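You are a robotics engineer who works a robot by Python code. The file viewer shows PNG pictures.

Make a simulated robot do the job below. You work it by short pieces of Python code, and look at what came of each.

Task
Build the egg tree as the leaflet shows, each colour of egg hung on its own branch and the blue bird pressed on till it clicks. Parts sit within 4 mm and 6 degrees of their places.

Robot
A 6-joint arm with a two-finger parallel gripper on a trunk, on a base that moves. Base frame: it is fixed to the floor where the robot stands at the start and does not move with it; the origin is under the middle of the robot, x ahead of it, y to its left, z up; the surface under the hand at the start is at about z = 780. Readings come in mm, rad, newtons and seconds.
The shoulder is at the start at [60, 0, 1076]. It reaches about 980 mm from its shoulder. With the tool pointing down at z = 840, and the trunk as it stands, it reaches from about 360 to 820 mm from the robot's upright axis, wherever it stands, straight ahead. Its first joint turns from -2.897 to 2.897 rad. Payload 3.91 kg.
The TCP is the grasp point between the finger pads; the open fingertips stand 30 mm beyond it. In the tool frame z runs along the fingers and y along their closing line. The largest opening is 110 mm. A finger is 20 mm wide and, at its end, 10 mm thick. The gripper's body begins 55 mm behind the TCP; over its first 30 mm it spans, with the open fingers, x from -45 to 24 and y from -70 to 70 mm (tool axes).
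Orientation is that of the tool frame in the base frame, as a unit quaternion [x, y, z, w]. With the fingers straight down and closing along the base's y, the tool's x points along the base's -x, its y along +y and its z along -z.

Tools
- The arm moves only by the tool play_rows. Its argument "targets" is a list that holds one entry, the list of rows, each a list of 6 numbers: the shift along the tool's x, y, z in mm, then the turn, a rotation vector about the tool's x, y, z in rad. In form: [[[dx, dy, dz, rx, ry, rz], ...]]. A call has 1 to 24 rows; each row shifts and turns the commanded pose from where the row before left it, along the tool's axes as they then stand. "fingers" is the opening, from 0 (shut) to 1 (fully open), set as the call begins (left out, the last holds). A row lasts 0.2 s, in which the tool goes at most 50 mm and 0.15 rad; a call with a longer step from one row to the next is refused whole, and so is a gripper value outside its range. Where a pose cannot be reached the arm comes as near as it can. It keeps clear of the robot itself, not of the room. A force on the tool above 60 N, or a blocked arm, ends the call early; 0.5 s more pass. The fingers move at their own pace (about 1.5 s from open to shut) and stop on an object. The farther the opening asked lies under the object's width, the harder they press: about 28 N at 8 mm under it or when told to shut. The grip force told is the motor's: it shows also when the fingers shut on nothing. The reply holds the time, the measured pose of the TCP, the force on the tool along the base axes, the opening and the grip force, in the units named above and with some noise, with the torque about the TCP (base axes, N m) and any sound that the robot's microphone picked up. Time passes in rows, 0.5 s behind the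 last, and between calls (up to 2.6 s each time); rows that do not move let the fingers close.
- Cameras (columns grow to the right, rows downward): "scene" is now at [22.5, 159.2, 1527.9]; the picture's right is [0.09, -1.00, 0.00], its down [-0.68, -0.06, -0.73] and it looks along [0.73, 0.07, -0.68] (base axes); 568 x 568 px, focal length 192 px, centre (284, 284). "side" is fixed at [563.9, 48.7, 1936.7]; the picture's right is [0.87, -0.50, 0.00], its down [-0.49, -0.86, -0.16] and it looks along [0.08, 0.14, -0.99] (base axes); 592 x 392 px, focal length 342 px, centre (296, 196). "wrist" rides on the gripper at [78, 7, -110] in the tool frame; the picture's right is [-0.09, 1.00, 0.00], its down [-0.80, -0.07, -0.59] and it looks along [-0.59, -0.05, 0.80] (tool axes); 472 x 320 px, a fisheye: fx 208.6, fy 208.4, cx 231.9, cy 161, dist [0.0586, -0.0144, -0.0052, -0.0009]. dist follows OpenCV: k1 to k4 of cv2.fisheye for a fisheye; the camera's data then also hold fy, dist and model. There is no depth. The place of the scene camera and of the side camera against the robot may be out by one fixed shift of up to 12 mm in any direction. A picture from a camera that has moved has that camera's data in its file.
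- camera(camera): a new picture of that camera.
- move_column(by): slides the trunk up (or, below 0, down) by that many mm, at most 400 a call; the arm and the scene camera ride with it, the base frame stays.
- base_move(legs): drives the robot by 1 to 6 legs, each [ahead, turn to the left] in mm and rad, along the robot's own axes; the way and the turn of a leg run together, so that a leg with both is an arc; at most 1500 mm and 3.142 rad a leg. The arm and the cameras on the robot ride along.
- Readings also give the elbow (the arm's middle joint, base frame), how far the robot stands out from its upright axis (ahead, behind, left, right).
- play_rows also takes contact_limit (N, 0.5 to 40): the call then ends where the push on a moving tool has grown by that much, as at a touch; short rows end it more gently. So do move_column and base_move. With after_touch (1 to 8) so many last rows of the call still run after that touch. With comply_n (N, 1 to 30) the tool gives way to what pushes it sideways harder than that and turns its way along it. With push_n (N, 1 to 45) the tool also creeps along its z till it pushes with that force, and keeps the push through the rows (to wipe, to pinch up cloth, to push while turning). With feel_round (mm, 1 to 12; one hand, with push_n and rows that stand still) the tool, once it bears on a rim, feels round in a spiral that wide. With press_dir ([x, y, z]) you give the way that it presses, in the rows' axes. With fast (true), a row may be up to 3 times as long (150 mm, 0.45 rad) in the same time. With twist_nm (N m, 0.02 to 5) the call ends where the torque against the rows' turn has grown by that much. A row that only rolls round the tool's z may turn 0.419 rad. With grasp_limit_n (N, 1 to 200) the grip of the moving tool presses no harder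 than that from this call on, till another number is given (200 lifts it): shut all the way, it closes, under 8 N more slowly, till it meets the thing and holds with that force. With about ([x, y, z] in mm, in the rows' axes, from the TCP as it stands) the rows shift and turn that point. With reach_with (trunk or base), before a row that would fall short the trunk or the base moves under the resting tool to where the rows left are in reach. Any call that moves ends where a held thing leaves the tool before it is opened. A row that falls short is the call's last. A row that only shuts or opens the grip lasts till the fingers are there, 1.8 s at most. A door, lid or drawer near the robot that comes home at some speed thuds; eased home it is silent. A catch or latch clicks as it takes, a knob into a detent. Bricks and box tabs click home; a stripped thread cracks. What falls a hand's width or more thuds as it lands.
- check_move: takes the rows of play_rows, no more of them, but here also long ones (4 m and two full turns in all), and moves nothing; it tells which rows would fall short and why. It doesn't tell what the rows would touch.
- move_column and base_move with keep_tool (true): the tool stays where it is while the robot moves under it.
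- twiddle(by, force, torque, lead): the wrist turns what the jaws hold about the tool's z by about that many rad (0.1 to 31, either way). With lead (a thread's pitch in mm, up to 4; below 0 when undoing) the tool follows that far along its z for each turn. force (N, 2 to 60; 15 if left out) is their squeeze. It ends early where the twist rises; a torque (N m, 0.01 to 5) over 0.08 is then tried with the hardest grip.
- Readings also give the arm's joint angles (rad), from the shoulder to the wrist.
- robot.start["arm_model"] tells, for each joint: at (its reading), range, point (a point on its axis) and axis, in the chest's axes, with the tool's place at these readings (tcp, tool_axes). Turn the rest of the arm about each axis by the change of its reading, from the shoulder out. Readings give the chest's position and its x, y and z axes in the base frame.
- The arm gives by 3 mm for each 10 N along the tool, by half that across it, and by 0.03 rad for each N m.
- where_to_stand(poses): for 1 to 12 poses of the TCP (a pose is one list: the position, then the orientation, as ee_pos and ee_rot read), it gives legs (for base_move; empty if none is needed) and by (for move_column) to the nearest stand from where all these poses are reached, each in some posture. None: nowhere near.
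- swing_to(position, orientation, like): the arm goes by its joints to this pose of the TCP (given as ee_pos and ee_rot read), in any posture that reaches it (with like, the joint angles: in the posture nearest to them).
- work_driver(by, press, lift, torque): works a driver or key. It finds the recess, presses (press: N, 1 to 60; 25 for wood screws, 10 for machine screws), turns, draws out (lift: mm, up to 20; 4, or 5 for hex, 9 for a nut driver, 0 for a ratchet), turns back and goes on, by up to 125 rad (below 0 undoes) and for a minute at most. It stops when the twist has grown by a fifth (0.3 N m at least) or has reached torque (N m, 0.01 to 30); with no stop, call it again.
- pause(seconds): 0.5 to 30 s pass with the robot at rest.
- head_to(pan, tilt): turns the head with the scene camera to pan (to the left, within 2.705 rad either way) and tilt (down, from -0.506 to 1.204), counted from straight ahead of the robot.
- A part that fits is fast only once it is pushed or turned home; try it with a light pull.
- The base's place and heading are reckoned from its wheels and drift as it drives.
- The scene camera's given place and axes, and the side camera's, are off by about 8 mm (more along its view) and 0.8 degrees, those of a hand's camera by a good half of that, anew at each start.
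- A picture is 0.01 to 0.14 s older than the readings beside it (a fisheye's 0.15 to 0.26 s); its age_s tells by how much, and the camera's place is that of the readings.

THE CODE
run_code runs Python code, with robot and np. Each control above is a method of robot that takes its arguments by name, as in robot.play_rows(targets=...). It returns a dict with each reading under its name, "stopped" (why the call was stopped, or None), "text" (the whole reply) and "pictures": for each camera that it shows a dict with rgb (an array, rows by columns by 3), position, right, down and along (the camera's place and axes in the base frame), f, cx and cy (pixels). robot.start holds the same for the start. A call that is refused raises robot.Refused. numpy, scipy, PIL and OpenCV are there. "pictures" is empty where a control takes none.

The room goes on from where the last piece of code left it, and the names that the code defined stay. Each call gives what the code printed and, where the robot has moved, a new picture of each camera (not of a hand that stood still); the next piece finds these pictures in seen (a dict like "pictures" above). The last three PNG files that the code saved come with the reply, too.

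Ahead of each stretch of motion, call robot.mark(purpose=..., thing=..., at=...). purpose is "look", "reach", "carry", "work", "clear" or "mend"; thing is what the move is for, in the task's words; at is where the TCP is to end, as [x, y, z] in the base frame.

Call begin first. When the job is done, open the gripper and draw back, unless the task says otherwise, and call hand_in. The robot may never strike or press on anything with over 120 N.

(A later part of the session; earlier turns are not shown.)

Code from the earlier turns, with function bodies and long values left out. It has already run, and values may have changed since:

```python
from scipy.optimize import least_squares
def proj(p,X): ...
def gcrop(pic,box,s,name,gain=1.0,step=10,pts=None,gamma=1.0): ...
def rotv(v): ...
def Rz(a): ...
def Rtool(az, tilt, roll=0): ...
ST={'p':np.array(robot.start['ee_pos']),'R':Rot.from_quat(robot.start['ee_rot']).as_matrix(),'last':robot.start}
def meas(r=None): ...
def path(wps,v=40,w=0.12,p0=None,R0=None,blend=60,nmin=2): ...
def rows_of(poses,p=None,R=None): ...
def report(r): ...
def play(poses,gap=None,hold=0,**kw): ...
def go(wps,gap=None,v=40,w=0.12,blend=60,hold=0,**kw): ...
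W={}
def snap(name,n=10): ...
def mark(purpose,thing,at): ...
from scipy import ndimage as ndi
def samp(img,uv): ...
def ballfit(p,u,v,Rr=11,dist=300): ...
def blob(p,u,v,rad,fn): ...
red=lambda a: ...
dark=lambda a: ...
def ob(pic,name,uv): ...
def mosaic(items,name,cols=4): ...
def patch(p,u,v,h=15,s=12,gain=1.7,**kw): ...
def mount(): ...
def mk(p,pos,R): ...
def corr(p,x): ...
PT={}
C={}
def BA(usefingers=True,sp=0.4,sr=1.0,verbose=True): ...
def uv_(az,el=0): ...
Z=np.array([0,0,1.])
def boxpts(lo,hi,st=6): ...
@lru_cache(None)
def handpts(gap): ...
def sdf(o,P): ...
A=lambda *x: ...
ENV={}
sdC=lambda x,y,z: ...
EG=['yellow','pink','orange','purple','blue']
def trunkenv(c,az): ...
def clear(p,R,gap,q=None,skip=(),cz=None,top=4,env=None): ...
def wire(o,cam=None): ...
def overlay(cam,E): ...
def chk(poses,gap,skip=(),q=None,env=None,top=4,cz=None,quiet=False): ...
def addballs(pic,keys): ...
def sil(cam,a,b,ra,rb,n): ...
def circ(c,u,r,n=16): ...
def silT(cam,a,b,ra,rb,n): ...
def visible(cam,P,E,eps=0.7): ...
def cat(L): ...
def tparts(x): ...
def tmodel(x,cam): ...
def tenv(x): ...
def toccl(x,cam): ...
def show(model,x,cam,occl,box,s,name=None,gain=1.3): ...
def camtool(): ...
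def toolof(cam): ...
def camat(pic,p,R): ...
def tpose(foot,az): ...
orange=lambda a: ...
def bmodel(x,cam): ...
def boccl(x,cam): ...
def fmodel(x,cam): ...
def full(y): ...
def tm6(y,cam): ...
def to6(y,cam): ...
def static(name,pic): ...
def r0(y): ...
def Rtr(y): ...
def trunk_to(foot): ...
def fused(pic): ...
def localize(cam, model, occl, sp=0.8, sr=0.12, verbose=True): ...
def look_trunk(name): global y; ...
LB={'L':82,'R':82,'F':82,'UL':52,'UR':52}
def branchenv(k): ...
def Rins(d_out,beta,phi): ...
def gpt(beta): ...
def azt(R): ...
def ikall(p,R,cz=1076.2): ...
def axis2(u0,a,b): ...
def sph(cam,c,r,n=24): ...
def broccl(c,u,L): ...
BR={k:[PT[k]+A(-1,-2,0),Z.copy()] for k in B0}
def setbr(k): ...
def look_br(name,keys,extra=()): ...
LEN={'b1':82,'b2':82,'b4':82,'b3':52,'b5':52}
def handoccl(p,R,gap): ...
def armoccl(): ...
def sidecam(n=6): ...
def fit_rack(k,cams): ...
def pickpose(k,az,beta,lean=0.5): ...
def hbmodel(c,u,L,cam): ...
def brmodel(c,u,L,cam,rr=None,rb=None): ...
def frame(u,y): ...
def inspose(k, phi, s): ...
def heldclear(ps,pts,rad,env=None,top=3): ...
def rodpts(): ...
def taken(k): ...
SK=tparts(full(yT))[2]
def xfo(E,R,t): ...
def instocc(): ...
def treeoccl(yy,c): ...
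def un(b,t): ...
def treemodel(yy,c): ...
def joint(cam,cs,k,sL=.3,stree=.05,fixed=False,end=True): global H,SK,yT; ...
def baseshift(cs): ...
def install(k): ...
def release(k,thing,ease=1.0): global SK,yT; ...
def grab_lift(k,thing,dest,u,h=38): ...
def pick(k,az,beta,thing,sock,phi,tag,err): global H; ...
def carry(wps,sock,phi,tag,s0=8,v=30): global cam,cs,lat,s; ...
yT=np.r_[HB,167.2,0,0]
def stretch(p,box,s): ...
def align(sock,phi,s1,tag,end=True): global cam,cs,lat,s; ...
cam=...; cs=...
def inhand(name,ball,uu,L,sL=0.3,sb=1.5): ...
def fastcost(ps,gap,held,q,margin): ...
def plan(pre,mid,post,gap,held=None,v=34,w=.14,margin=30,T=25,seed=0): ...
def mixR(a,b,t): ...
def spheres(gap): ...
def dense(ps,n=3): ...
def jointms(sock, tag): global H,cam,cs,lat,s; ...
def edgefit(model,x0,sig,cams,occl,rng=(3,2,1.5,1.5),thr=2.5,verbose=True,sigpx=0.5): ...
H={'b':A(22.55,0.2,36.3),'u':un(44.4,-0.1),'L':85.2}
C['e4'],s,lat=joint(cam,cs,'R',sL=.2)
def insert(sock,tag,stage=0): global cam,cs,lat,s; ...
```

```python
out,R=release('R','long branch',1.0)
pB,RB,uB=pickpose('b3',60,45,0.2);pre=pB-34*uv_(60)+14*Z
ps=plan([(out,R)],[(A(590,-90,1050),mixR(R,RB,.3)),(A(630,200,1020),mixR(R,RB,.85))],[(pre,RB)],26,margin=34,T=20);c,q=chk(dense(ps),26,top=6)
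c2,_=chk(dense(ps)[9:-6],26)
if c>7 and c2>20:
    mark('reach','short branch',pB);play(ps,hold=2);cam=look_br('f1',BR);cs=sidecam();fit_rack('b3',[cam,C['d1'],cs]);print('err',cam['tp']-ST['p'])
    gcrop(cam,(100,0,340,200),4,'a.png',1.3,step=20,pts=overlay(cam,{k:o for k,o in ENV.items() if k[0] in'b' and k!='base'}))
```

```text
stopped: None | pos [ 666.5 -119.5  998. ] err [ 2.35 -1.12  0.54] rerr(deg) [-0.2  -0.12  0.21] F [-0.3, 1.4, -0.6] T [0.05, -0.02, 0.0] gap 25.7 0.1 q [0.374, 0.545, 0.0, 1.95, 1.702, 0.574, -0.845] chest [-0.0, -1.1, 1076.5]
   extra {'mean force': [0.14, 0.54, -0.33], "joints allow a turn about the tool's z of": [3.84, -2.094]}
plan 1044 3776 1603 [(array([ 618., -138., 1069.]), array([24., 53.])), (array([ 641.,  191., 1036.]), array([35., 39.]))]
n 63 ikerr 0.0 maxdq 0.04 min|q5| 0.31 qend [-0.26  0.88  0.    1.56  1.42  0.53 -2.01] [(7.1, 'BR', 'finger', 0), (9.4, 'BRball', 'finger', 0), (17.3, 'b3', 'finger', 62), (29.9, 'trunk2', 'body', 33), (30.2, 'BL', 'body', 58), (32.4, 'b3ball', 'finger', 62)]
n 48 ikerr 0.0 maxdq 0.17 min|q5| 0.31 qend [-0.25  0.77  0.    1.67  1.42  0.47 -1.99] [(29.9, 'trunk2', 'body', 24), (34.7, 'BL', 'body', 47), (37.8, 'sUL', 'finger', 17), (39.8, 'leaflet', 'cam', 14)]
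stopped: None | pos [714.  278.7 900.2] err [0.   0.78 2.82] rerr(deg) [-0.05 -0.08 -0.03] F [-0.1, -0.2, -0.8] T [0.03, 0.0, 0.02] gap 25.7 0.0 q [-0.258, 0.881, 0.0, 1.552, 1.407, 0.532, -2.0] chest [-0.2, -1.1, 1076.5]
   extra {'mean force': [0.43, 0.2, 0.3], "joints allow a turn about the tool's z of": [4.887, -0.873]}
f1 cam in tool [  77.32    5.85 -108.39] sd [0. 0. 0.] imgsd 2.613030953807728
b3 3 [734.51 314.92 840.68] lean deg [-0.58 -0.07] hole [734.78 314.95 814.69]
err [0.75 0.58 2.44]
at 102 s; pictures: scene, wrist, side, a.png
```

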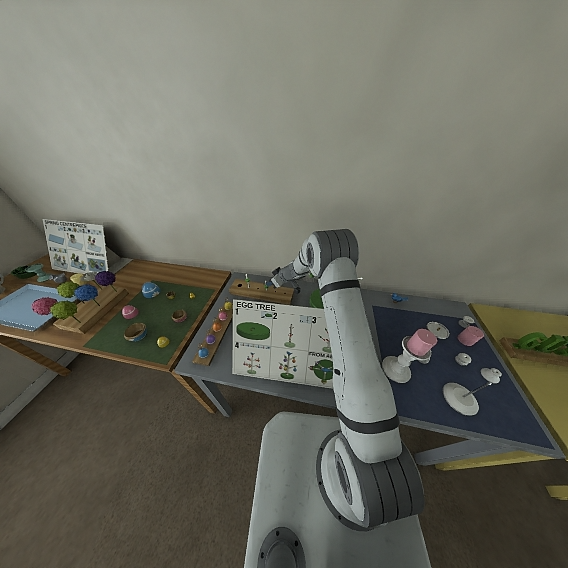

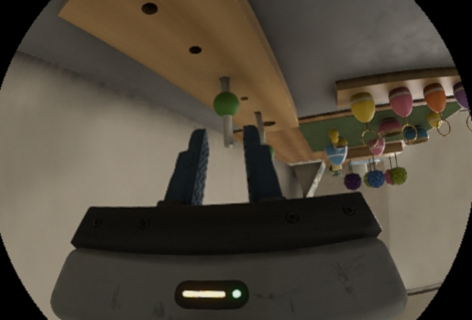

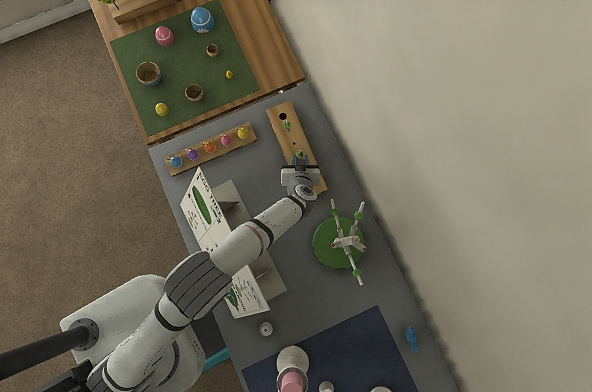

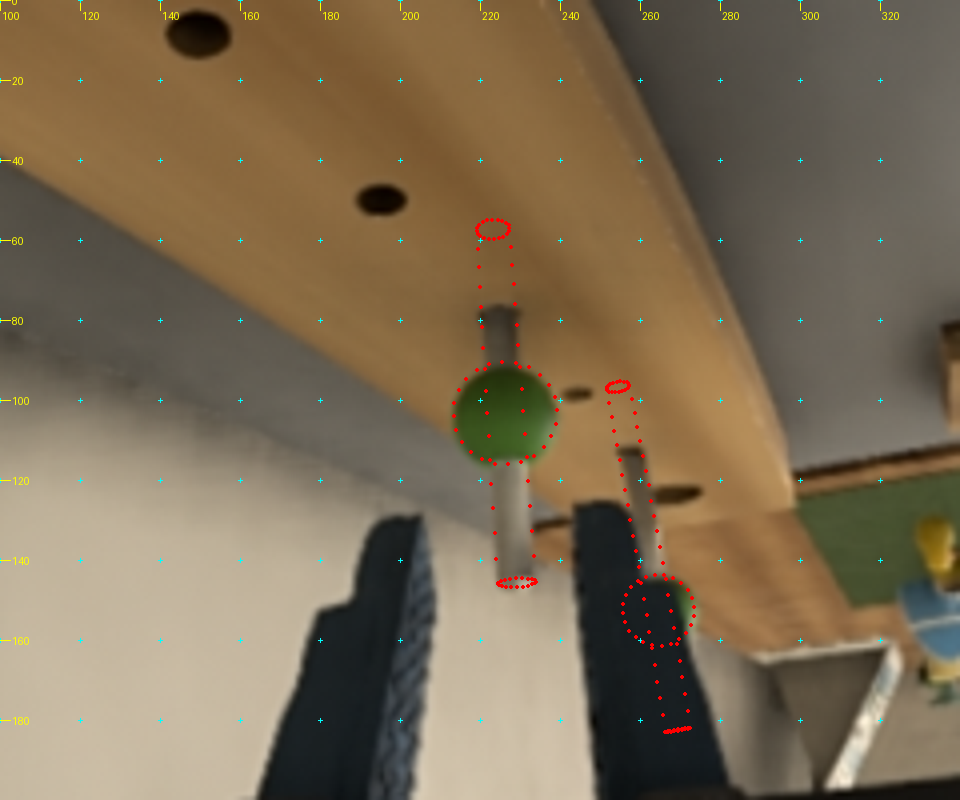

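```python
def pick(k,az,beta,thing,sock,phi,tag,err):
    global H
    pB,RB,uB=pickpose(k,az,beta,0.2)
    ps=path([(pB-err,RB)],v=16);c,q=chk(ps,26,skip=(k,k+'ball'));assert c>6
    play(ps,gap=22,hold=2);cam=look_br(tag+'2',BR);u0=BR[k][1].copy();fit_rack(k,[cam,sidecam()]);c,u=BR[k];T=lambda X:cam['tR'].T@(X-cam['tp'])
    hole=T(c-(LEN[k]-16)*u);print('ball in tool',T(c),gpt(beta),'hole',hole)
    assert abs(hole[1])<3.5 and abs(T(c)[0]-23)<3.5
    m,d=SK[sock];dest=m+(LB[sock]-24)*d-Rins(d,beta,phi)@gpt(beta)
    p,R=ST['p']+ST['R'][:,1]*hole[1],ST['R'];play([(p,R)],gap=0,hold=1)
    mark('carry',thing,dest);r=play([(p+t*uB,R) for t in np.linspace(0,38,9)[1:]],contact_limit=6);assert not r['stopped'] and 5<r['finger_gap']<9
    snap(tag+'3');H=inhand(tag+'3',T(c),cam['tR'].T@(u+u0)/2,LB[sock],0.3,1.0);taken(k)
def pick_close_first(): pass
import types
_play=play
def play(poses,gap=None,hold=0,**kw):
    if gap==0: hold=max(hold,4)
    return _play(poses,gap,hold,**kw)
BR['b3'][1]=Z.copy()
pick('b3',60,45,'short branch','UR',-65,'f',A(0.6,0.2,1.8))
p8,RI=inspose('UR',-65,9);R=ST['R']
ps=plan([(ST['p']+A(-12,-2,14),R)],[(A(630,200,1030),mixR(R,RI,.15)),(A(610,-130,1100),mixR(R,RI,.7))],[(inspose('UR',-65,28)[0],RI),(p8,RI)],8,rodpts(),margin=34,T=22)
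c,q=chk(dense(ps),8);h=heldclear(dense(ps[:-3]),*rodpts(),top=5);print(h)
if c>22 and min(x[0] for x in h if x[1]!='rack')>15:
    r=play(ps,hold=2);cam=look_br('f4',BR);cs=sidecam();C['f4'],s,lat=joint(cam,cs,'UR')
```

```text
n 4 ikerr 0.0 maxdq 0.03 min|q5| 0.51 qend [-0.29  0.95  0.    1.46  1.39  0.51 -1.95] [(40.7, 'rack', 'finger', 3), (42.7, 'BL', 'body', 0), (61.7, 'b3', 'body', 3), (63.5, 'BLball', 'body', 0)]
stopped: None | pos [728.9 306.5 883.1] err [0.29 0.97 1.08] rerr(deg) [-0.07  0.08  0.3 ] F [-0.4, 0.6, 0.1] T [0.01, -0.04, 0.05] gap 21.6 0.0 q [-0.293, 0.953, 0.0, 1.454, 1.379, 0.515, -1.941] chest [-0.0, -1.1, 1076.5]
   extra {'mean force': [0.04, -0.07, 0.22], "joints allow a turn about the tool's z of": [4.887, -1.047]}
f2 cam in tool [  76.57    6.45 -109.06] sd [0. 0. 0.] imgsd 3.735184100627432
b3 1 [735.61 317.38 840.09] lean deg [1.29 0.86] hole [735.02 316.99 814.1 ]
ball in tool [21.44  0.13 39.36] [23.  0. 38.] hole [47.45  0.55 64.25]
stopped: None | pos [728.4 306.7 883.6] err [0.27 0.89 1.58] rerr(deg) [-0.09 -0.01  0.1 ] F [1.0, 0.5, 0.4] T [0.0, 0.01, 0.01] gap 6.5 28.0 q [-0.293, 0.951, 0.0, 1.456, 1.382, 0.515, -1.943] chest [-0.0, -1.1, 1076.5]
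   extra {'mean force': [0.13, 0.23, 1.13], "joints allow a turn about the tool's z of": [4.887, -1.047]}
stopped: None | pos [728.  305.8 921.2] err [-0.13 -0.01  1.18] rerr(deg) [-0.09 -0.01  0.1 ] F [0.0, 1.5, 0.3] T [-0.02, -0.02, 0.0] gap 6.5 28.2 q [-0.295, 0.885, 0.0, 1.468, 1.286, 0.527, -1.834] chest [-0.0, -1.1, 1076.5]
   extra {"joints allow a turn about the tool's z of": [4.712, -1.047]}
f3 cam in tool [  75.74    5.74 -109.58] sd [0. 0. 0.] imgsd 2.936609555694927
pitch prior 45.6 by end 45.6 61
inhand [22.05  0.05 39.21 45.29 -0.27 54.7 ]
plan 960 1809 1453 [(array([ 606.,   84., 1103.]), array([56., 31.])), (array([ 685., -157., 1156.]), array([49., 27.]))]
n 69 ikerr 0.0 maxdq 0.05 min|q5| 0.52 qend [ 0.41  0.68  0.    1.28  0.97  1.19 -0.36] [(30.2, 'trunk2', 'finger', 39), (35.9, 'peg', 'body', 31), (47.8, 'sUR', 'finger', 42), (48.2, 'BL', 'body', 11)]
[(11.4, 'rack', 0), (44.9, 'trunk2', 41), (45.4, 'table', 0), (45.7, 'sUR', 59), (59.1, 'peg', 42)]
stopped: None | pos [ 737.2 -121.2 1132.1] err [ 1.39 -0.31 -0.19] rerr(deg) [-0.13 -0.13  0.15] F [-0.4, 0.2, -0.2] T [0.02, 0.07, -0.01] gap 6.5 27.7 q [0.407, 0.684, 0.0, 1.265, 0.969, 1.194, -0.354] chest [-0.0, -1.1, 1076.5]
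   extra {'mean force': [0.19, -0.14, -0.3], "joints allow a turn about the tool's z of": [3.316, -2.618]}
f4 cam in tool [  77.14    8.03 -109.92] sd [0. 0. 0.] imgsd 4.091994001753678
dtool [-0.23 -0.67 -0.45  0.07 -0.07  0.01] inhand [22.28 -0.07 38.59 45.07 -0.38 54.66] tree [700.27  -0.25 813.08 167.57  -0.03   0.01]
end s 10.3 lateral h,v [-0.41 -0.98] angle h,v [-0.51  0.26] tool err [ 1.01 -0.84 -0.14]
at 113 s; pictures: scene, wrist, side, a.png
```

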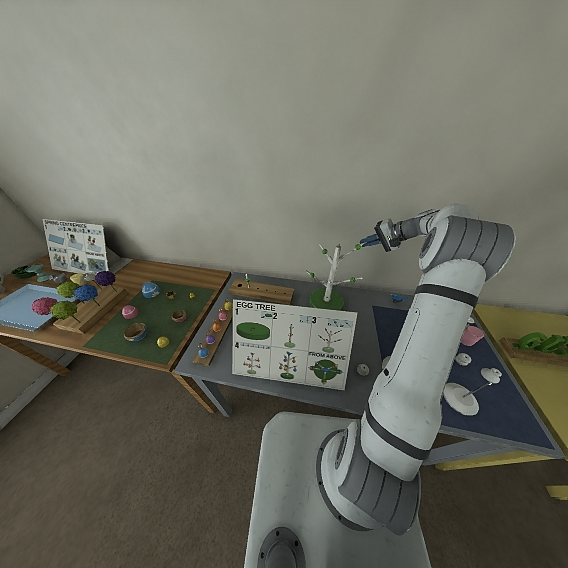

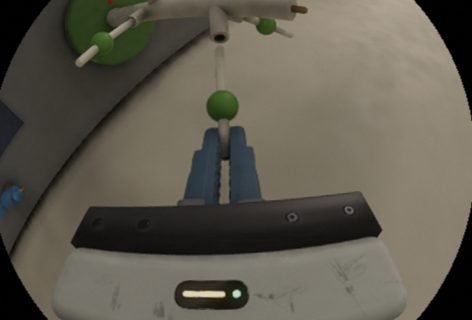

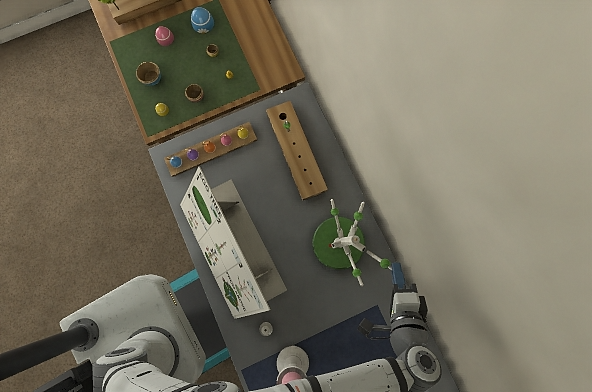

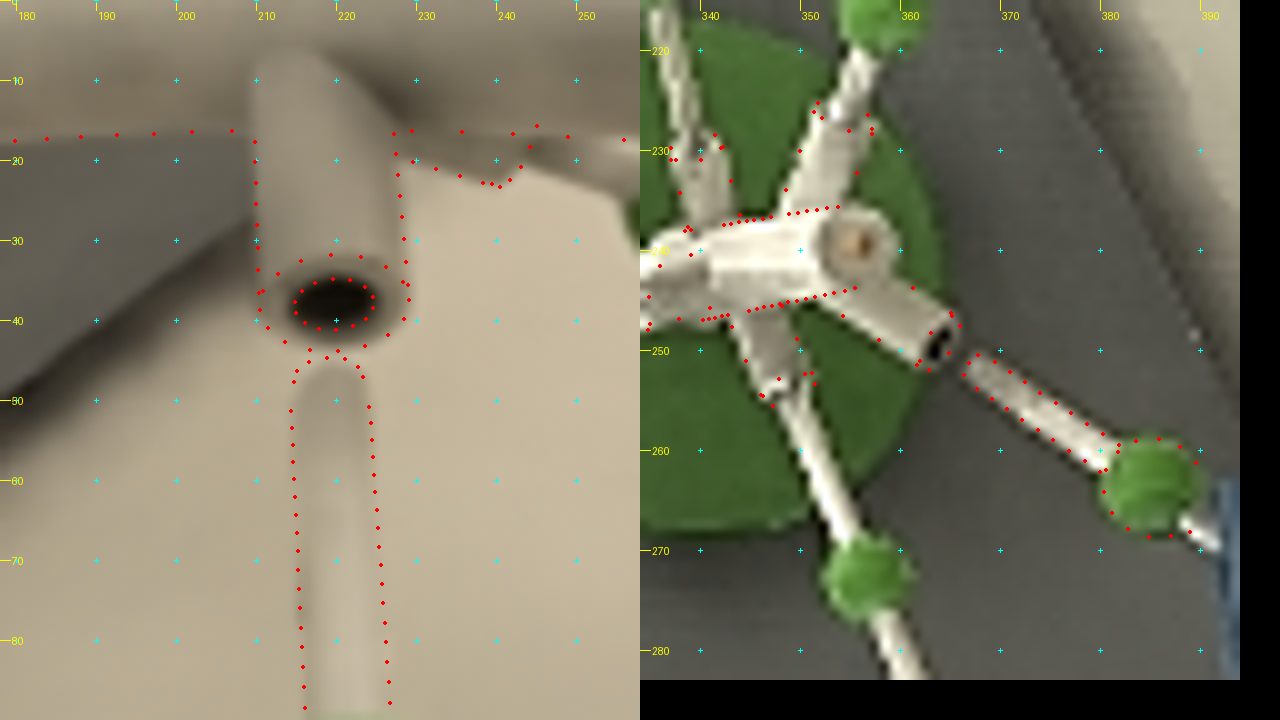

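```python
mark('work','short branch into the upper right socket',inspose('UR',-65,-24)[0])
insert('UR','f')
```

```text
stopped: None | pos [ 732.1 -104.5 1122.7] err [ 2.58 -0.2   0.35] rerr(deg) [-0.13 -0.13  0.15] F [0.3, 0.5, 0.2] T [0.0, 0.01, 0.0] gap 6.5 28.0 q [0.387, 0.66, 0.0, 1.333, 0.988, 1.155, -0.382] chest [-0.0, -1.1, 1076.5]
   extra {"joints allow a turn about the tool's z of": [3.316, -2.618]}
f6 cam in tool [  77.88    7.78 -110.37] sd [0. 0. 0.] imgsd 4.284771513458654
dtool [-0.09 -1.11  0.01 -0.11 -0.12 -0.01] inhand [22.59 -0.02 37.91 45.28 -0.29 54.66] tree [700.26  -0.25 813.09 167.59  -0.03  -0.13]
end s -8.47 lateral h,v [0.46 0.49] angle h,v [-0.33  0.19] tool err [ 1.86 -1.27  0.77]
stopped: None | pos [ 726.2  -91.7 1114. ] err [ 2.43 -0.96  1.15] rerr(deg) [ 0.14 -0.14  0.07] F [0.3, -0.3, 2.7] T [0.13, 0.02, 0.01] gap 6.5 27.9 q [0.372, 0.642, 0.0, 1.389, 1.009, 1.124, -0.408] chest [-0.2, -1.2, 1076.5]
   extra {'mean force': [0.06, -0.18, 2.45], "joints allow a turn about the tool's z of": [3.316, -2.618]}
f7 cam in tool [  76.43    8.89 -110.91] sd [0. 0. 0.] imgsd 5.159189177929676
dtool [-0.58  0.   -1.24 -0.03 -0.05  0.04] inhand [22.47  0.03 38.09 45.26 -0.32 54.66] tree [700.26  -0.25 813.1  167.53  -0.58  -0.24]
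end s -24.15 lateral h,v [ 0.18 -0.31] angle h,v [-0.4  -0.65] tool err [ 1.87 -1.05  1.05]
base shift [-0.26  0.1   0.  ]
at 118 s; pictures: scene, wrist, side, a.png
```

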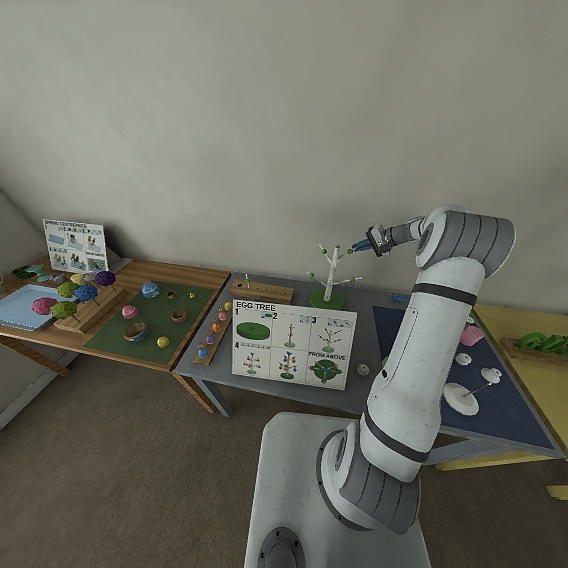

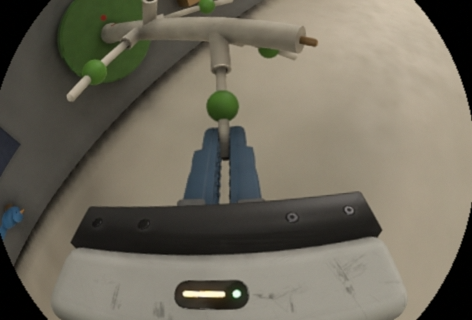

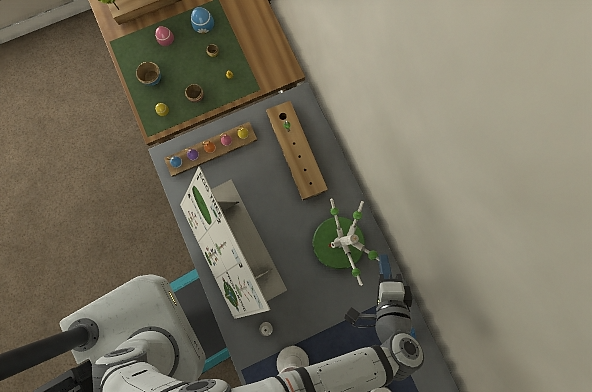

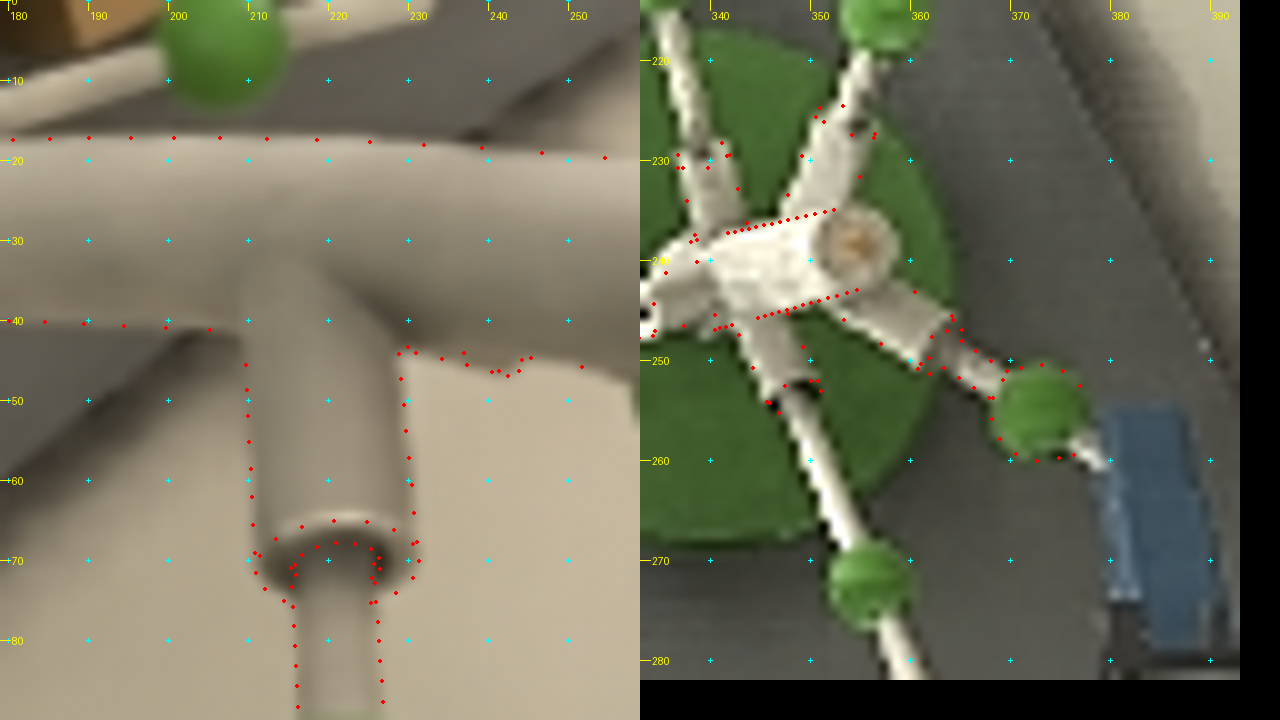

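```python
out,R=release('UR','short branch',1.5)
pB,RB,uB=pickpose('b1',70,46,0.2);pre=pB-34*uv_(70)+14*Z
ps=plan([(out,R)],[(A(660,-150,1150),mixR(R,RB,.3)),(A(600,90,1100),Rtool(56,31))],[(pre,RB)],26,margin=34,T=20);c,q=chk(dense(ps),26,top=6)
c2,_=chk(dense(ps)[9:-6],26)
if c>6 and c2>20:
    mark('reach','long branch',pB);play(ps,hold=2);cam=look_br('g1',BR);cs=sidecam();fit_rack('b1',[cam,C['c1'],cs]);print('err',cam['tp']-ST['p'])
    gcrop(cam,(150,20,472,180),4,'a.png',1.3,step=20,pts=overlay(cam,{k:o for k,o in ENV.items() if k[:2]=='b1'}))
```

```text
stopped: None | pos [ 726.6  -92.4 1115.1] err [ 2.36 -0.49  1.44] rerr(deg) [ 0.16 -0.04  0.11] F [-0.2, -1.0, -0.1] T [-0.02, -0.01, 0.0] gap 26.4 0.1 q [0.374, 0.646, 0.0, 1.386, 1.009, 1.126, -0.408] chest [-0.1, -1.1, 1076.5]
   extra {'mean force': [0.1, -0.15, -0.16], "joints allow a turn about the tool's z of": [3.316, -2.618]}
plan 686 1797 1738 [(array([ 656., -123., 1149.]), array([54., 51.])), (array([ 608.,   77., 1093.]), array([55., 32.]))]
n 75 ikerr 0.0 maxdq 0.06 min|q5| 0.62 qend [-0.36  0.97  0.    1.28  1.16  0.63 -1.76] [(8.7, 'BUR', 'finger', 1), (8.8, 'BURball', 'finger', 0), (14.0, 'b1', 'finger', 74), (30.3, 'trunk2', 'finger', 27), (30.9, 'b1ball', 'finger', 74), (35.7, 'peg', 'body', 36)]
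n 60 ikerr 0.0 maxdq 0.2 min|q5| 0.62 qend [-0.33  0.88  0.    1.39  1.14  0.62 -1.77] [(30.3, 'trunk2', 'finger', 18), (35.7, 'peg', 'body', 27), (37.8, 'BUR', 'finger', 0), (45.2, 'BURball', 'finger', 11)]
stopped: None | pos [732.1 371.6 928. ] err [-1.68 -0.67  1.23] rerr(deg) [ 0.01  0.18 -0.13] F [-0.1, 0.5, -0.2] T [0.01, -0.03, -0.02] gap 26.4 0.0 q [-0.36, 0.967, 0.0, 1.279, 1.152, 0.635, -1.749] chest [-0.2, -1.1, 1076.5]
   extra {'mean force': [-0.25, 0.28, -0.14], "joints allow a turn about the tool's z of": [4.712, -1.222]}
g1 cam in tool [  77.46    4.92 -110.3 ] sd [0. 0. 0.] imgsd 3.60488770118861
b1 3 [744.82 417.16 870.16] lean deg [-4.56  1.26] hole [749.27 415.92 814.35]
err [-0.92 -1.51  1.45]
at 124 s; pictures: scene, wrist, side, a.png
```

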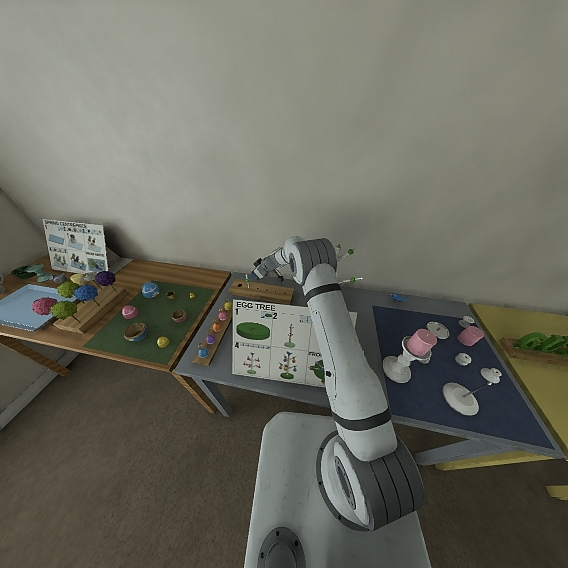

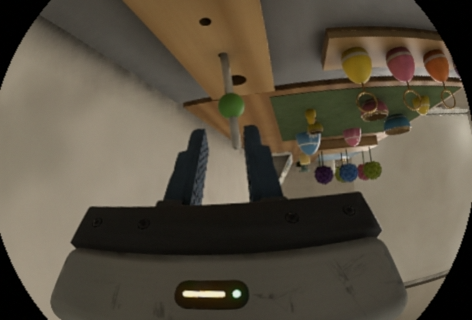

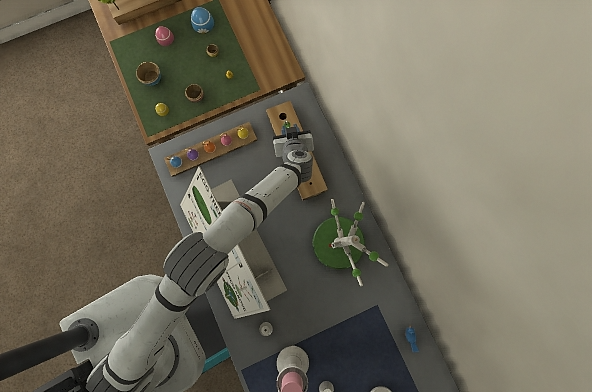

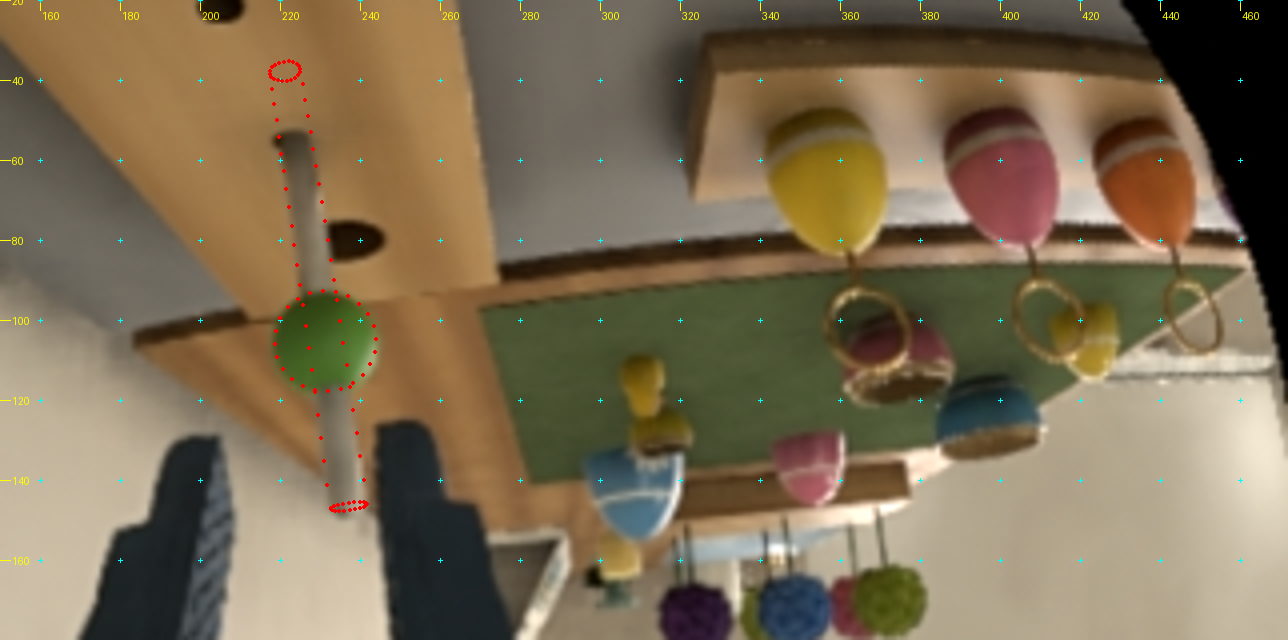

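```python
_pp=pickpose
pickpose=lambda k,az,beta,lean=0: _pp(k,az,beta,0.7)
pick('b1',70,46,'long branch','F',-50,'g',A(0.2,-0.5,0.8))
pickpose=_pp
p8,RI=inspose('F',-50,10);R=ST['R']
ps=plan([(ST['p']+A(-6,-6,14),R)],[(A(690,300,1020),mixR(R,RI,.35)),(A(610,180,1070),mixR(R,RI,.75))],[(inspose('F',-50,22)[0],RI),(p8,RI)],8,rodpts(),margin=34,T=22)
c,q=chk(dense(ps),8);h=heldclear(dense(ps[:-3]),*rodpts(),top=5);print(h)
print(robot.check_move(targets=[rows_of(ps[:24])])['text'])
if c>22 and min(x[0] for x in h if x[1]!='rack')>15:
    r=play(ps,hold=2);cam=look_br('g4',BR);cs=sidecam();C['g4'],s,lat=joint(cam,cs,'F')
```

```text
n 5 ikerr 0.0 maxdq 0.02 min|q5| 0.57 qend [-0.41  1.03  0.    1.2   1.15  0.57 -1.74] [(61.5, 'b1', 'body', 4), (69.5, 'rack', 'finger', 4), (80.0, 'b1ball', 'body', 4), (87.2, 'wall', 'body', 4)]
stopped: None | pos [739.1 408.3 914.6] err [-0.96  0.76  2.87] rerr(deg) [0.15 0.17 0.08] F [0.1, -1.1, 0.3] T [0.0, 0.0, 0.02] gap 22.6 0.1 q [-0.412, 1.028, 0.0, 1.196, 1.143, 0.579, -1.724] chest [-0.1, -1.0, 1076.5]
   extra {'mean force': [-0.03, -0.01, -0.04], "joints allow a turn about the tool's z of": [4.712, -1.222]}
g2 cam in tool [  76.85    6.74 -109.01] sd [0. 0. 0.] imgsd 4.397582491946624
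b1 1 [743.38 417.03 870.21] lean deg [-4.54  0.35] hole [747.82 416.68 814.39]
ball in tool [25.58  1.66 37.46] [23.    0.   37.21] hole [72.42  0.14 83.92]
stopped: None | pos [740.1 407.6 913.1] err [0.17 0.01 1.38] rerr(deg) [ 0.14  0.09 -0.13] F [0.1, -0.6, -0.2] T [-0.03, -0.01, 0.0] gap 6.2 28.3 q [-0.41, 1.028, 0.0, 1.196, 1.143, 0.581, -1.726] chest [0.1, -1.0, 1076.5]
   extra {'mean force': [0.33, 0.1, 0.24], "joints allow a turn about the tool's z of": [4.712, -1.222]}
stopped: None | pos [739.2 407.2 950.7] err [ 1.41 -0.91  1.04] rerr(deg) [0.15 0.17 0.08] F [0.2, 0.7, 0.2] T [0.01, 0.0, 0.01] gap 6.2 27.8 q [-0.41, 0.967, 0.0, 1.208, 1.08, 0.602, -1.649] chest [-0.1, -1.0, 1076.5]
   extra {"joints allow a turn about the tool's z of": [4.538, -1.222]}
g3 cam in tool [  77.62    6.53 -110.23] sd [0. 0. 0.] imgsd 3.683412908859165
pitch prior 45.7 by end 45.3 82
inhand [25.5   0.23 36.76 45.04  0.04 85.19]
plan 800 1388 1249 [(array([ 643.,  272., 1049.]), array([94., 35.])), (array([ 558.,  174., 1068.]), array([-89.,  16.]))]
n 66 ikerr 0.0 maxdq 0.06 min|q5| 0.6 qend [-0.35  0.39  0.    1.97 -0.89  0.99 -2.55] [(23.1, 'leaflet', 'body', 62), (69.2, 'strut1', 'body', 65), (87.1, 'BL', 'cam', 13), (90.8, 'BUL', 'cam', 20)]
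[(10.6, 'rack', 0), (44.6, 'table', 0), (59.7, 'sF', 56), (64.1, 'BLball', 55), (71.5, 'BL', 55)]
every row is in reach
stopped: None | pos [ 554.1   37.1 1041.7] err [ 1.48 -1.71  2.32] rerr(deg) [0.02 0.19 0.33] F [-0.3, 0.1, -0.1] T [0.01, 0.02, -0.01] gap 6.2 27.9 q [-0.347, 0.386, 0.0, 1.97, -0.887, 0.991, -2.567] chest [-0.3, -1.0, 1076.5]
   extra {'mean force': [0.32, -0.13, -0.1], "joints allow a turn about the tool's z of": [5.585, -0.349]}
g4 cam in tool [  78.64    7.58 -109.6 ] sd [0. 0. 0.] imgsd 4.657688355875133
dtool [-0.37 -0.21 -0.26 -0.07  0.03  0.01] inhand [25.94 -0.01 35.34 45.2  -0.21 85.14] tree [700.27  -0.24 813.08 167.21   0.02  -0.01]
end s 10.08 lateral h,v [-0.72  3.21] angle h,v [0.76 0.28] tool err [ 1.87 -1.6   2.26]
at 134 s; pictures: scene, wrist, side, a.png
```

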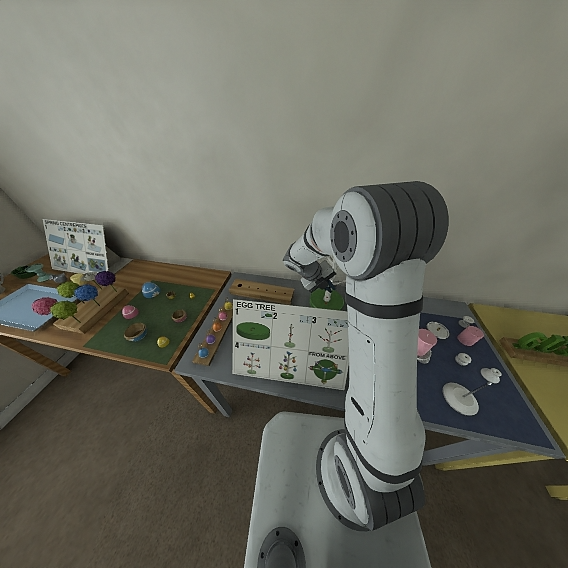

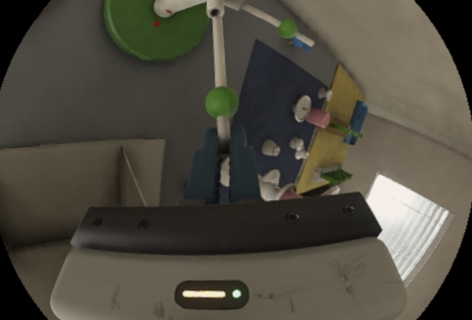

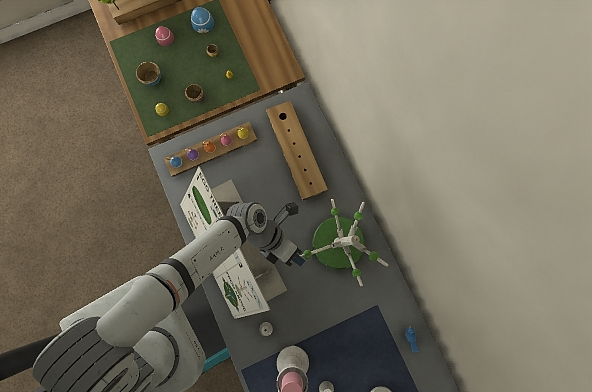

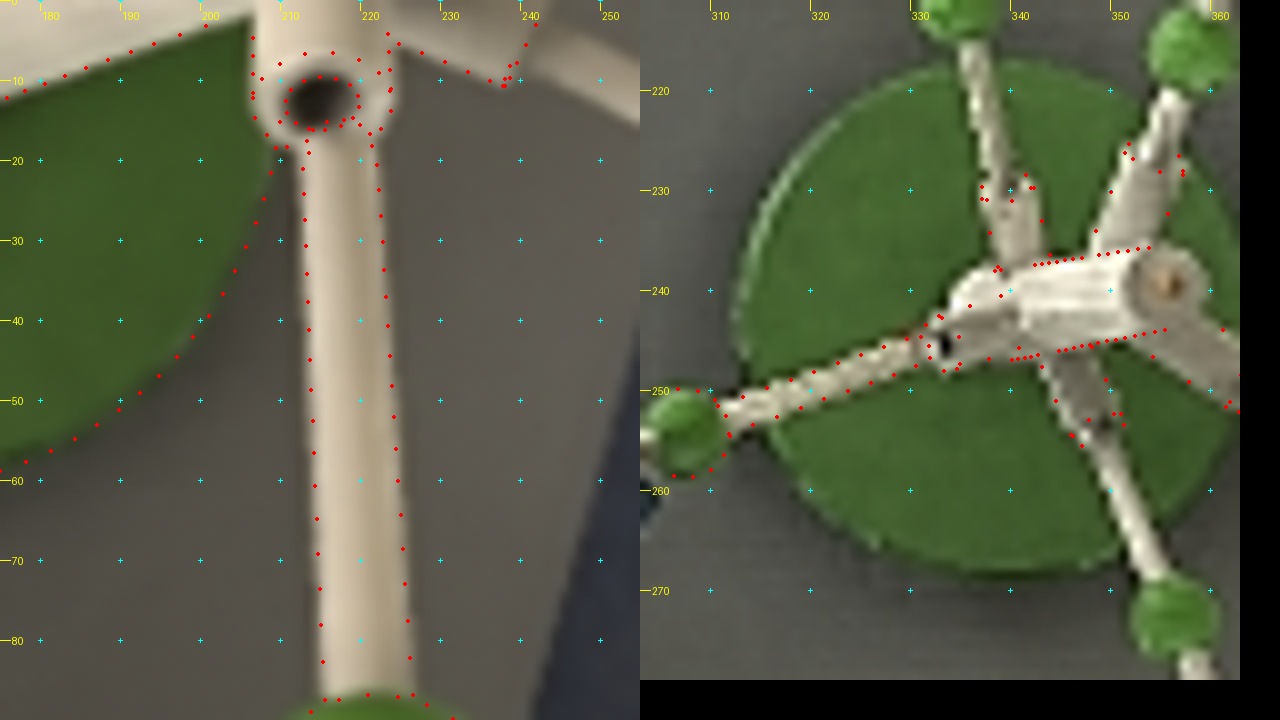

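```python
mark('work','long branch into the front socket',inspose('F',-50,-24)[0])
d=SK['F'][1];R=ST['R'];p=ST['p']
r=play([(p-lat*min(1,1.5*f)-(s-3)*f*d,R) for f in(.33,.66,1)],hold=1)
cam=look_br('g5',BR);cs=sidecam();C['g5'],s,lat=joint(cam,cs,'F',fixed=True,end=False)
assert np.linalg.norm(lat)<2
insert('F','g')
```

```text
stopped: None | pos [ 558.8   35.1 1034.5] err [ 2.14 -2.06  1.6 ] rerr(deg) [0.06 0.16 0.21] F [0.1, 0.8, -0.5] T [0.01, 0.0, 0.0] gap 6.2 27.9 q [-0.34, 0.403, 0.0, 1.963, -0.894, 0.981, -2.56] chest [0.1, -1.1, 1076.5]
   extra {"joints allow a turn about the tool's z of": [5.585, -0.349]}
g5 cam in tool [  78.51    6.17 -108.96] sd [0. 0. 0.] imgsd 3.6509528138493015
dtool [-1.57  0.47  0.34 -0.02  0.08  0.01] inhand [25.95 -0.01 35.33 45.2  -0.21 85.14] tree [700.27  -0.24 813.09 167.17   0.03   0.01]
end s 3.45 lateral h,v [-0.25 -1.41] angle h,v [0.74 0.4 ] tool err [ 1.07 -1.05  1.57]
stopped: None | pos [ 570.9   33.8 1027.4] err [ 2.45 -0.42  0.43] rerr(deg) [0.06 0.16 0.21] F [-0.7, 0.3, 0.3] T [0.0, 0.03, 0.01] gap 6.2 28.0 q [-0.328, 0.436, 0.0, 1.932, -0.899, 0.972, -2.566] chest [0.1, -1.0, 1076.5]
   extra {"joints allow a turn about the tool's z of": [5.585, -0.349]}
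g6 cam in tool [  77.73    8.6  -110.31] sd [0. 0. 0.] imgsd 3.2737687986062385
dtool [-0.63  0.06 -0.17 -0.05  0.09 -0.  ] inhand [26.21 -0.04 34.83 45.34 -0.17 85.14] tree [700.27  -0.24 813.09 166.62  -0.07  -0.02]
end s -10.9 lateral h,v [-0.93  0.67] angle h,v [1.33 0.34] tool err [ 2.13 -0.39  1.15]
stopped: stopped in row 10: the force on the tool changed by as much as was asked; the commanded pose now lies on the row's line, as far along as the tool got | pos [ 581.9   29.4 1021.4] err [ 1.24 -1.57  2.72] rerr(deg) [0.08 0.06 0.24] F [0.2, -0.3, 0.0] T [-0.03, 0.0, -0.01] gap 6.8 27.9 q [-0.312, 0.464, 0.0, 1.908, -0.909, 0.962, -2.569] chest [-0.1, -1.0, 1076.5]
   extra {"joints allow a turn about the tool's z of": [5.585, -0.349], 'stopped in row 10': "the force on the tool changed by as much as was asked; the commanded pose now lies on the row's line, as far along as the tool got"}
g7 cam in tool [  78.43    6.59 -108.18] sd [0. 0. 0.] imgsd 3.125264352642497
dtool [-0.71  0.31 -0.2  -0.13  0.06 -0.  ] inhand [26.35  0.32 34.83 45.28  0.36 85.14] tree [700.28  -0.25 813.1  167.15   0.55   0.89]
end s -23.26 lateral h,v [-0.12  0.48] angle h,v [ 0.32 -1.27] tool err [ 0.06  0.42 -0.8 ]
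base shift [-0.26  0.24  0.  ]
at 140 s; pictures: scene, wrist, side, a.png
```

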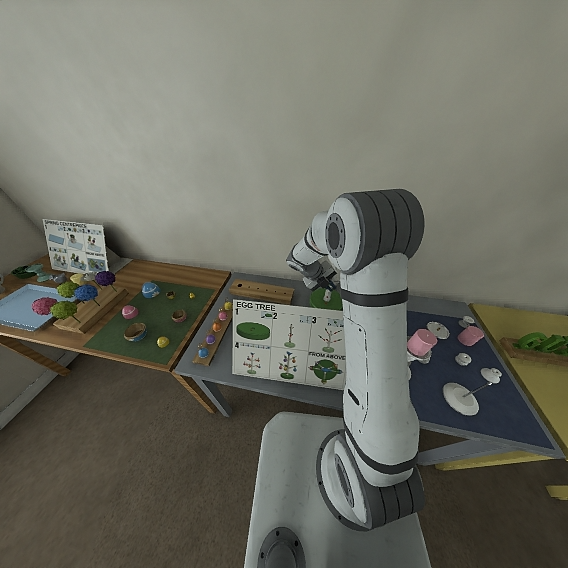

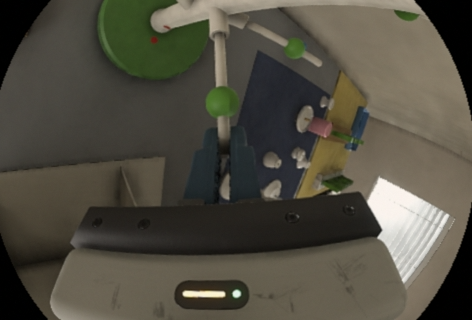

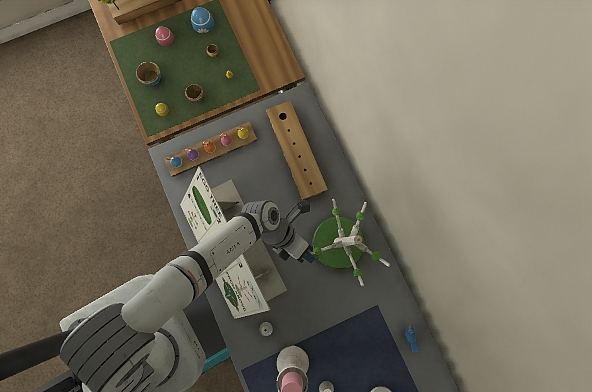

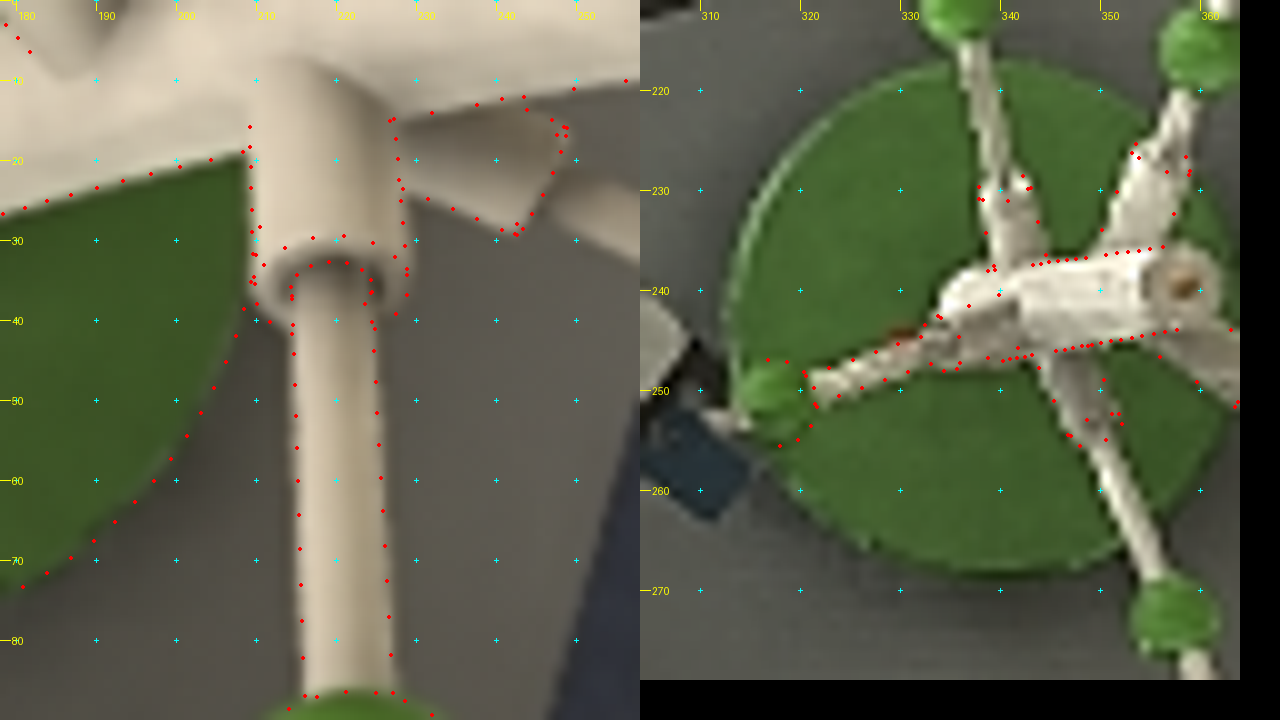

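```python
def edgefit(model,x0,sig,cams,occl,rng=(3,2,1.5,1.5),thr=2.5,verbose=True,sigpx=0.5):
    # points whose N is all zero are the middle of a thin wire (a ridge), the others are edges
    x=np.array(x0,float);x0=x.copy();sig=np.array(sig,float)
    for rg0 in rng:
        M=[]
        for cam in cams:
            rg=rg0 if 'tp' in cam else min(rg0,1.25)
            P,N,T=model(x,cam);ok=visible(cam,P,occl(x,cam));uv=proj(cam,P);t=proj(cam,P+0.1*T)-uv;t/=np.linalg.norm(t,axis=1,keepdims=True);n=np.c_[-t[:,1],t[:,0]]
            s=np.arange(-rg,rg+.01,.125);img=cam['rgb']
            if 'spl' not in cam: cam['spl']=[ndi.spline_filter(img[...,k]) for k in range(3)]
            def sm(q): return np.stack([ndi.map_coordinates(c,[q[...,1]-.5,q[...,0]-.5],order=3,prefilter=False,mode='mirror') for c in cam['spl']],-1)
            q=uv[:,None]+n[:,None]*s[None,:,None];n_=n[:,None];t_=t[:,None]
            g=np.linalg.norm(sum(sm(q+.6*n_+k*t_)-sm(q-.6*n_+k*t_) for k in(-.8,0,.8))/3,axis=-1)
            rid=np.abs(N).sum(1)<1e-9
            if rid.any():
                w=(0.9+1.3*cam['f']/np.linalg.norm(P-cam['position'],axis=1))[:,None,None];c0=sm(q);a=c0-sm(q+w*n_);b=c0-sm(q-w*n_)
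                g[rid]=np.sqrt(np.maximum((a*b).sum(-1),0))[rid]*.6
            k=g.argmax(1);ok&=(k>0)&(k<len(s)-1)&(g.max(1)>thr)
            M.append((ok,(uv+n*s[k][:,None])[ok],n[ok],np.clip(g.max(1)[ok]/12,0.2,1)))
        def res(x):
            e=np.concatenate([((proj(c,model(x,c)[0][m[0]])-m[1])*m[2]).sum(1)*m[3]/sigpx for c,m in zip(cams,M)])
            return np.r_[np.sign(e)*1.2*np.sqrt(np.log1p((e/1.2)**2)),(x-x0)/sig]
        so=least_squares(res,x,x_scale=np.minimum(sig,1),max_nfev=25);x=so.x
    sd_=np.sqrt(np.abs(np.diag(np.linalg.pinv(so.jac.T@so.jac))))
    if verbose: print('fit',x,'\n sd',sd_,'n',[int(m[0].sum()) for m in M],'med px',np.median(np.abs(so.fun[:-len(x)])).round(2)*sigpx)
    return x
ED=A(17.3,27,20,49,13)   # equator radius, height above it, depth below it, ring centre height, ring radius
def ellsil(cam,c,R,a,h,n):
    Sx=R@np.diag([a,a,h]);o=np.linalg.solve(Sx,cam['position']-c);P,N,T=sph({'position':o},np.zeros(3),1,n);T=T@Sx.T
    return c+P@Sx.T,N,T/np.linalg.norm(T,axis=1,keepdims=True)
def halfsil(cam,c,R,a,h,sgn,n):
    Sx=R@np.diag([a,a,h]);o=np.linalg.solve(Sx,cam['position']-c);D=np.linalg.norm(o);v=o/D;e=np.cross(Z,v);e/=np.linalg.norm(e);f=np.cross(v,e)*sgn
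    t=np.linspace(.1,np.pi-.1,n)[:,None];P=v/D+np.sqrt(1-1/D**2)*(np.cos(t)*e+np.sin(t)*f);T=(-np.sin(t)*e+np.cos(t)*f)@Sx.T
    return c+P@Sx.T,P,T/np.linalg.norm(T,axis=1,keepdims=True)
def emodel(c,R,cam,D=None):
    D=ED if D is None else D;w='tp' in cam
    P,N,T=circ(c+D[3]*R[:,2],R[:,0],D[4],36 if w else 4)
    if not w: P=P*0+c
    return cat([halfsil(cam,c,R,D[0],D[1],1,20 if w else 8),halfsil(cam,c,R,D[0],D[2],-1,16 if w else 8),(P,N*0,T)])
def eoccl(c,R): return [('cap',c,c,16.3),('cap',c+8*R[:,2],c+8*R[:,2],14.5),('cap',c+15*R[:,2],c+15*R[:,2],10.5)]
def Regg(az,tx=0,ty=0): return rotv(np.radians([tx,ty,0]))@Rz(az)
for n in('e3','f3','g3'):C[n]=fused(W[n])
ecams=[C[n] for n in('a3','e1','f1','g1','g2','g3')]+[C['side']]
EGG={}
for k in EG:
    x=edgefit(lambda x,c:emodel(x[:3],Regg(*x[3:6]),c,x[6:]),np.r_[PT[k][:2],813,84,0,0,ED],[3,3,3,15,1,1]+([1,3,3,4,1.5] if k=='yellow' else [.01]*5),ecams,lambda x,c:eoccl(x[:3],np.eye(3))+[o for j in EG if j!=k for o in eoccl(PT[j],np.eye(3))]+[('box',A(488,500,790),Rz(-6.1),A(152,32,10))],rng=(4,3,2,1.5))
    if k=='yellow':ED=x[6:]
    EGG[k]=x[:6]
def showeggs(cam,box,s):
    return gcrop(cam,box,s,None,1.4,pts=proj(cam,np.concatenate([emodel(x[:3],Regg(*x[3:]),cam)[0] for x in EGG.values()])))
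mosaic([showeggs(C['g2'],(335,30,465,120),7),showeggs(C['f1'],(340,75,472,160),7)],'a.png',1)
```

```text
fit [610.45 484.99 808.91  84.05  -0.03  -0.55  18.09  28.59  20.43  53.26  11.89] 
 sd [0.11 0.3  0.67 1.19 0.41 0.16 0.11 0.73 1.73 0.68 0.07] n [60, 54, 58, 62, 63, 43, 16] med px 0.335
fit [549.13 492.39 808.31  83.58  -0.21  -0.25  18.09  28.59  20.43  53.26  11.89] 
 sd [0.23 0.41 0.17 0.95 0.47 0.28 0.01 0.01 0.01 0.01 0.01] n [0, 61, 59, 61, 58, 45, 13] med px 0.345
fit [487.64 499.75 807.41  81.62   2.11   0.8   18.09  28.59  20.43  53.26  11.89] 
 sd [0.37 0.61 0.24 1.09 0.59 0.41 0.01 0.01 0.01 0.01 0.01] n [0, 52, 57, 51, 5, 0, 16] med px 0.36
fit [425.52 505.77 810.79  84.     0.14   0.02  18.09  28.59  20.43  53.26  11.89] 
 sd [ 0.52  1.15  1.85 15.    0.99  0.99  0.01  0.01  0.01  0.01  0.01] n [0, 0, 7, 0, 0, 0, 16] med px 0.235
fit [364.95 510.54 811.89  84.     0.06  -0.01  18.09  28.59  20.43  53.26  11.89] 
 sd [ 0.82  1.31  2.74 15.    0.99  1.    0.01  0.01  0.01  0.01  0.01] n [0, 0, 0, 0, 0, 0, 16] med px 0.29
at 140 s; pictures: a.png
```

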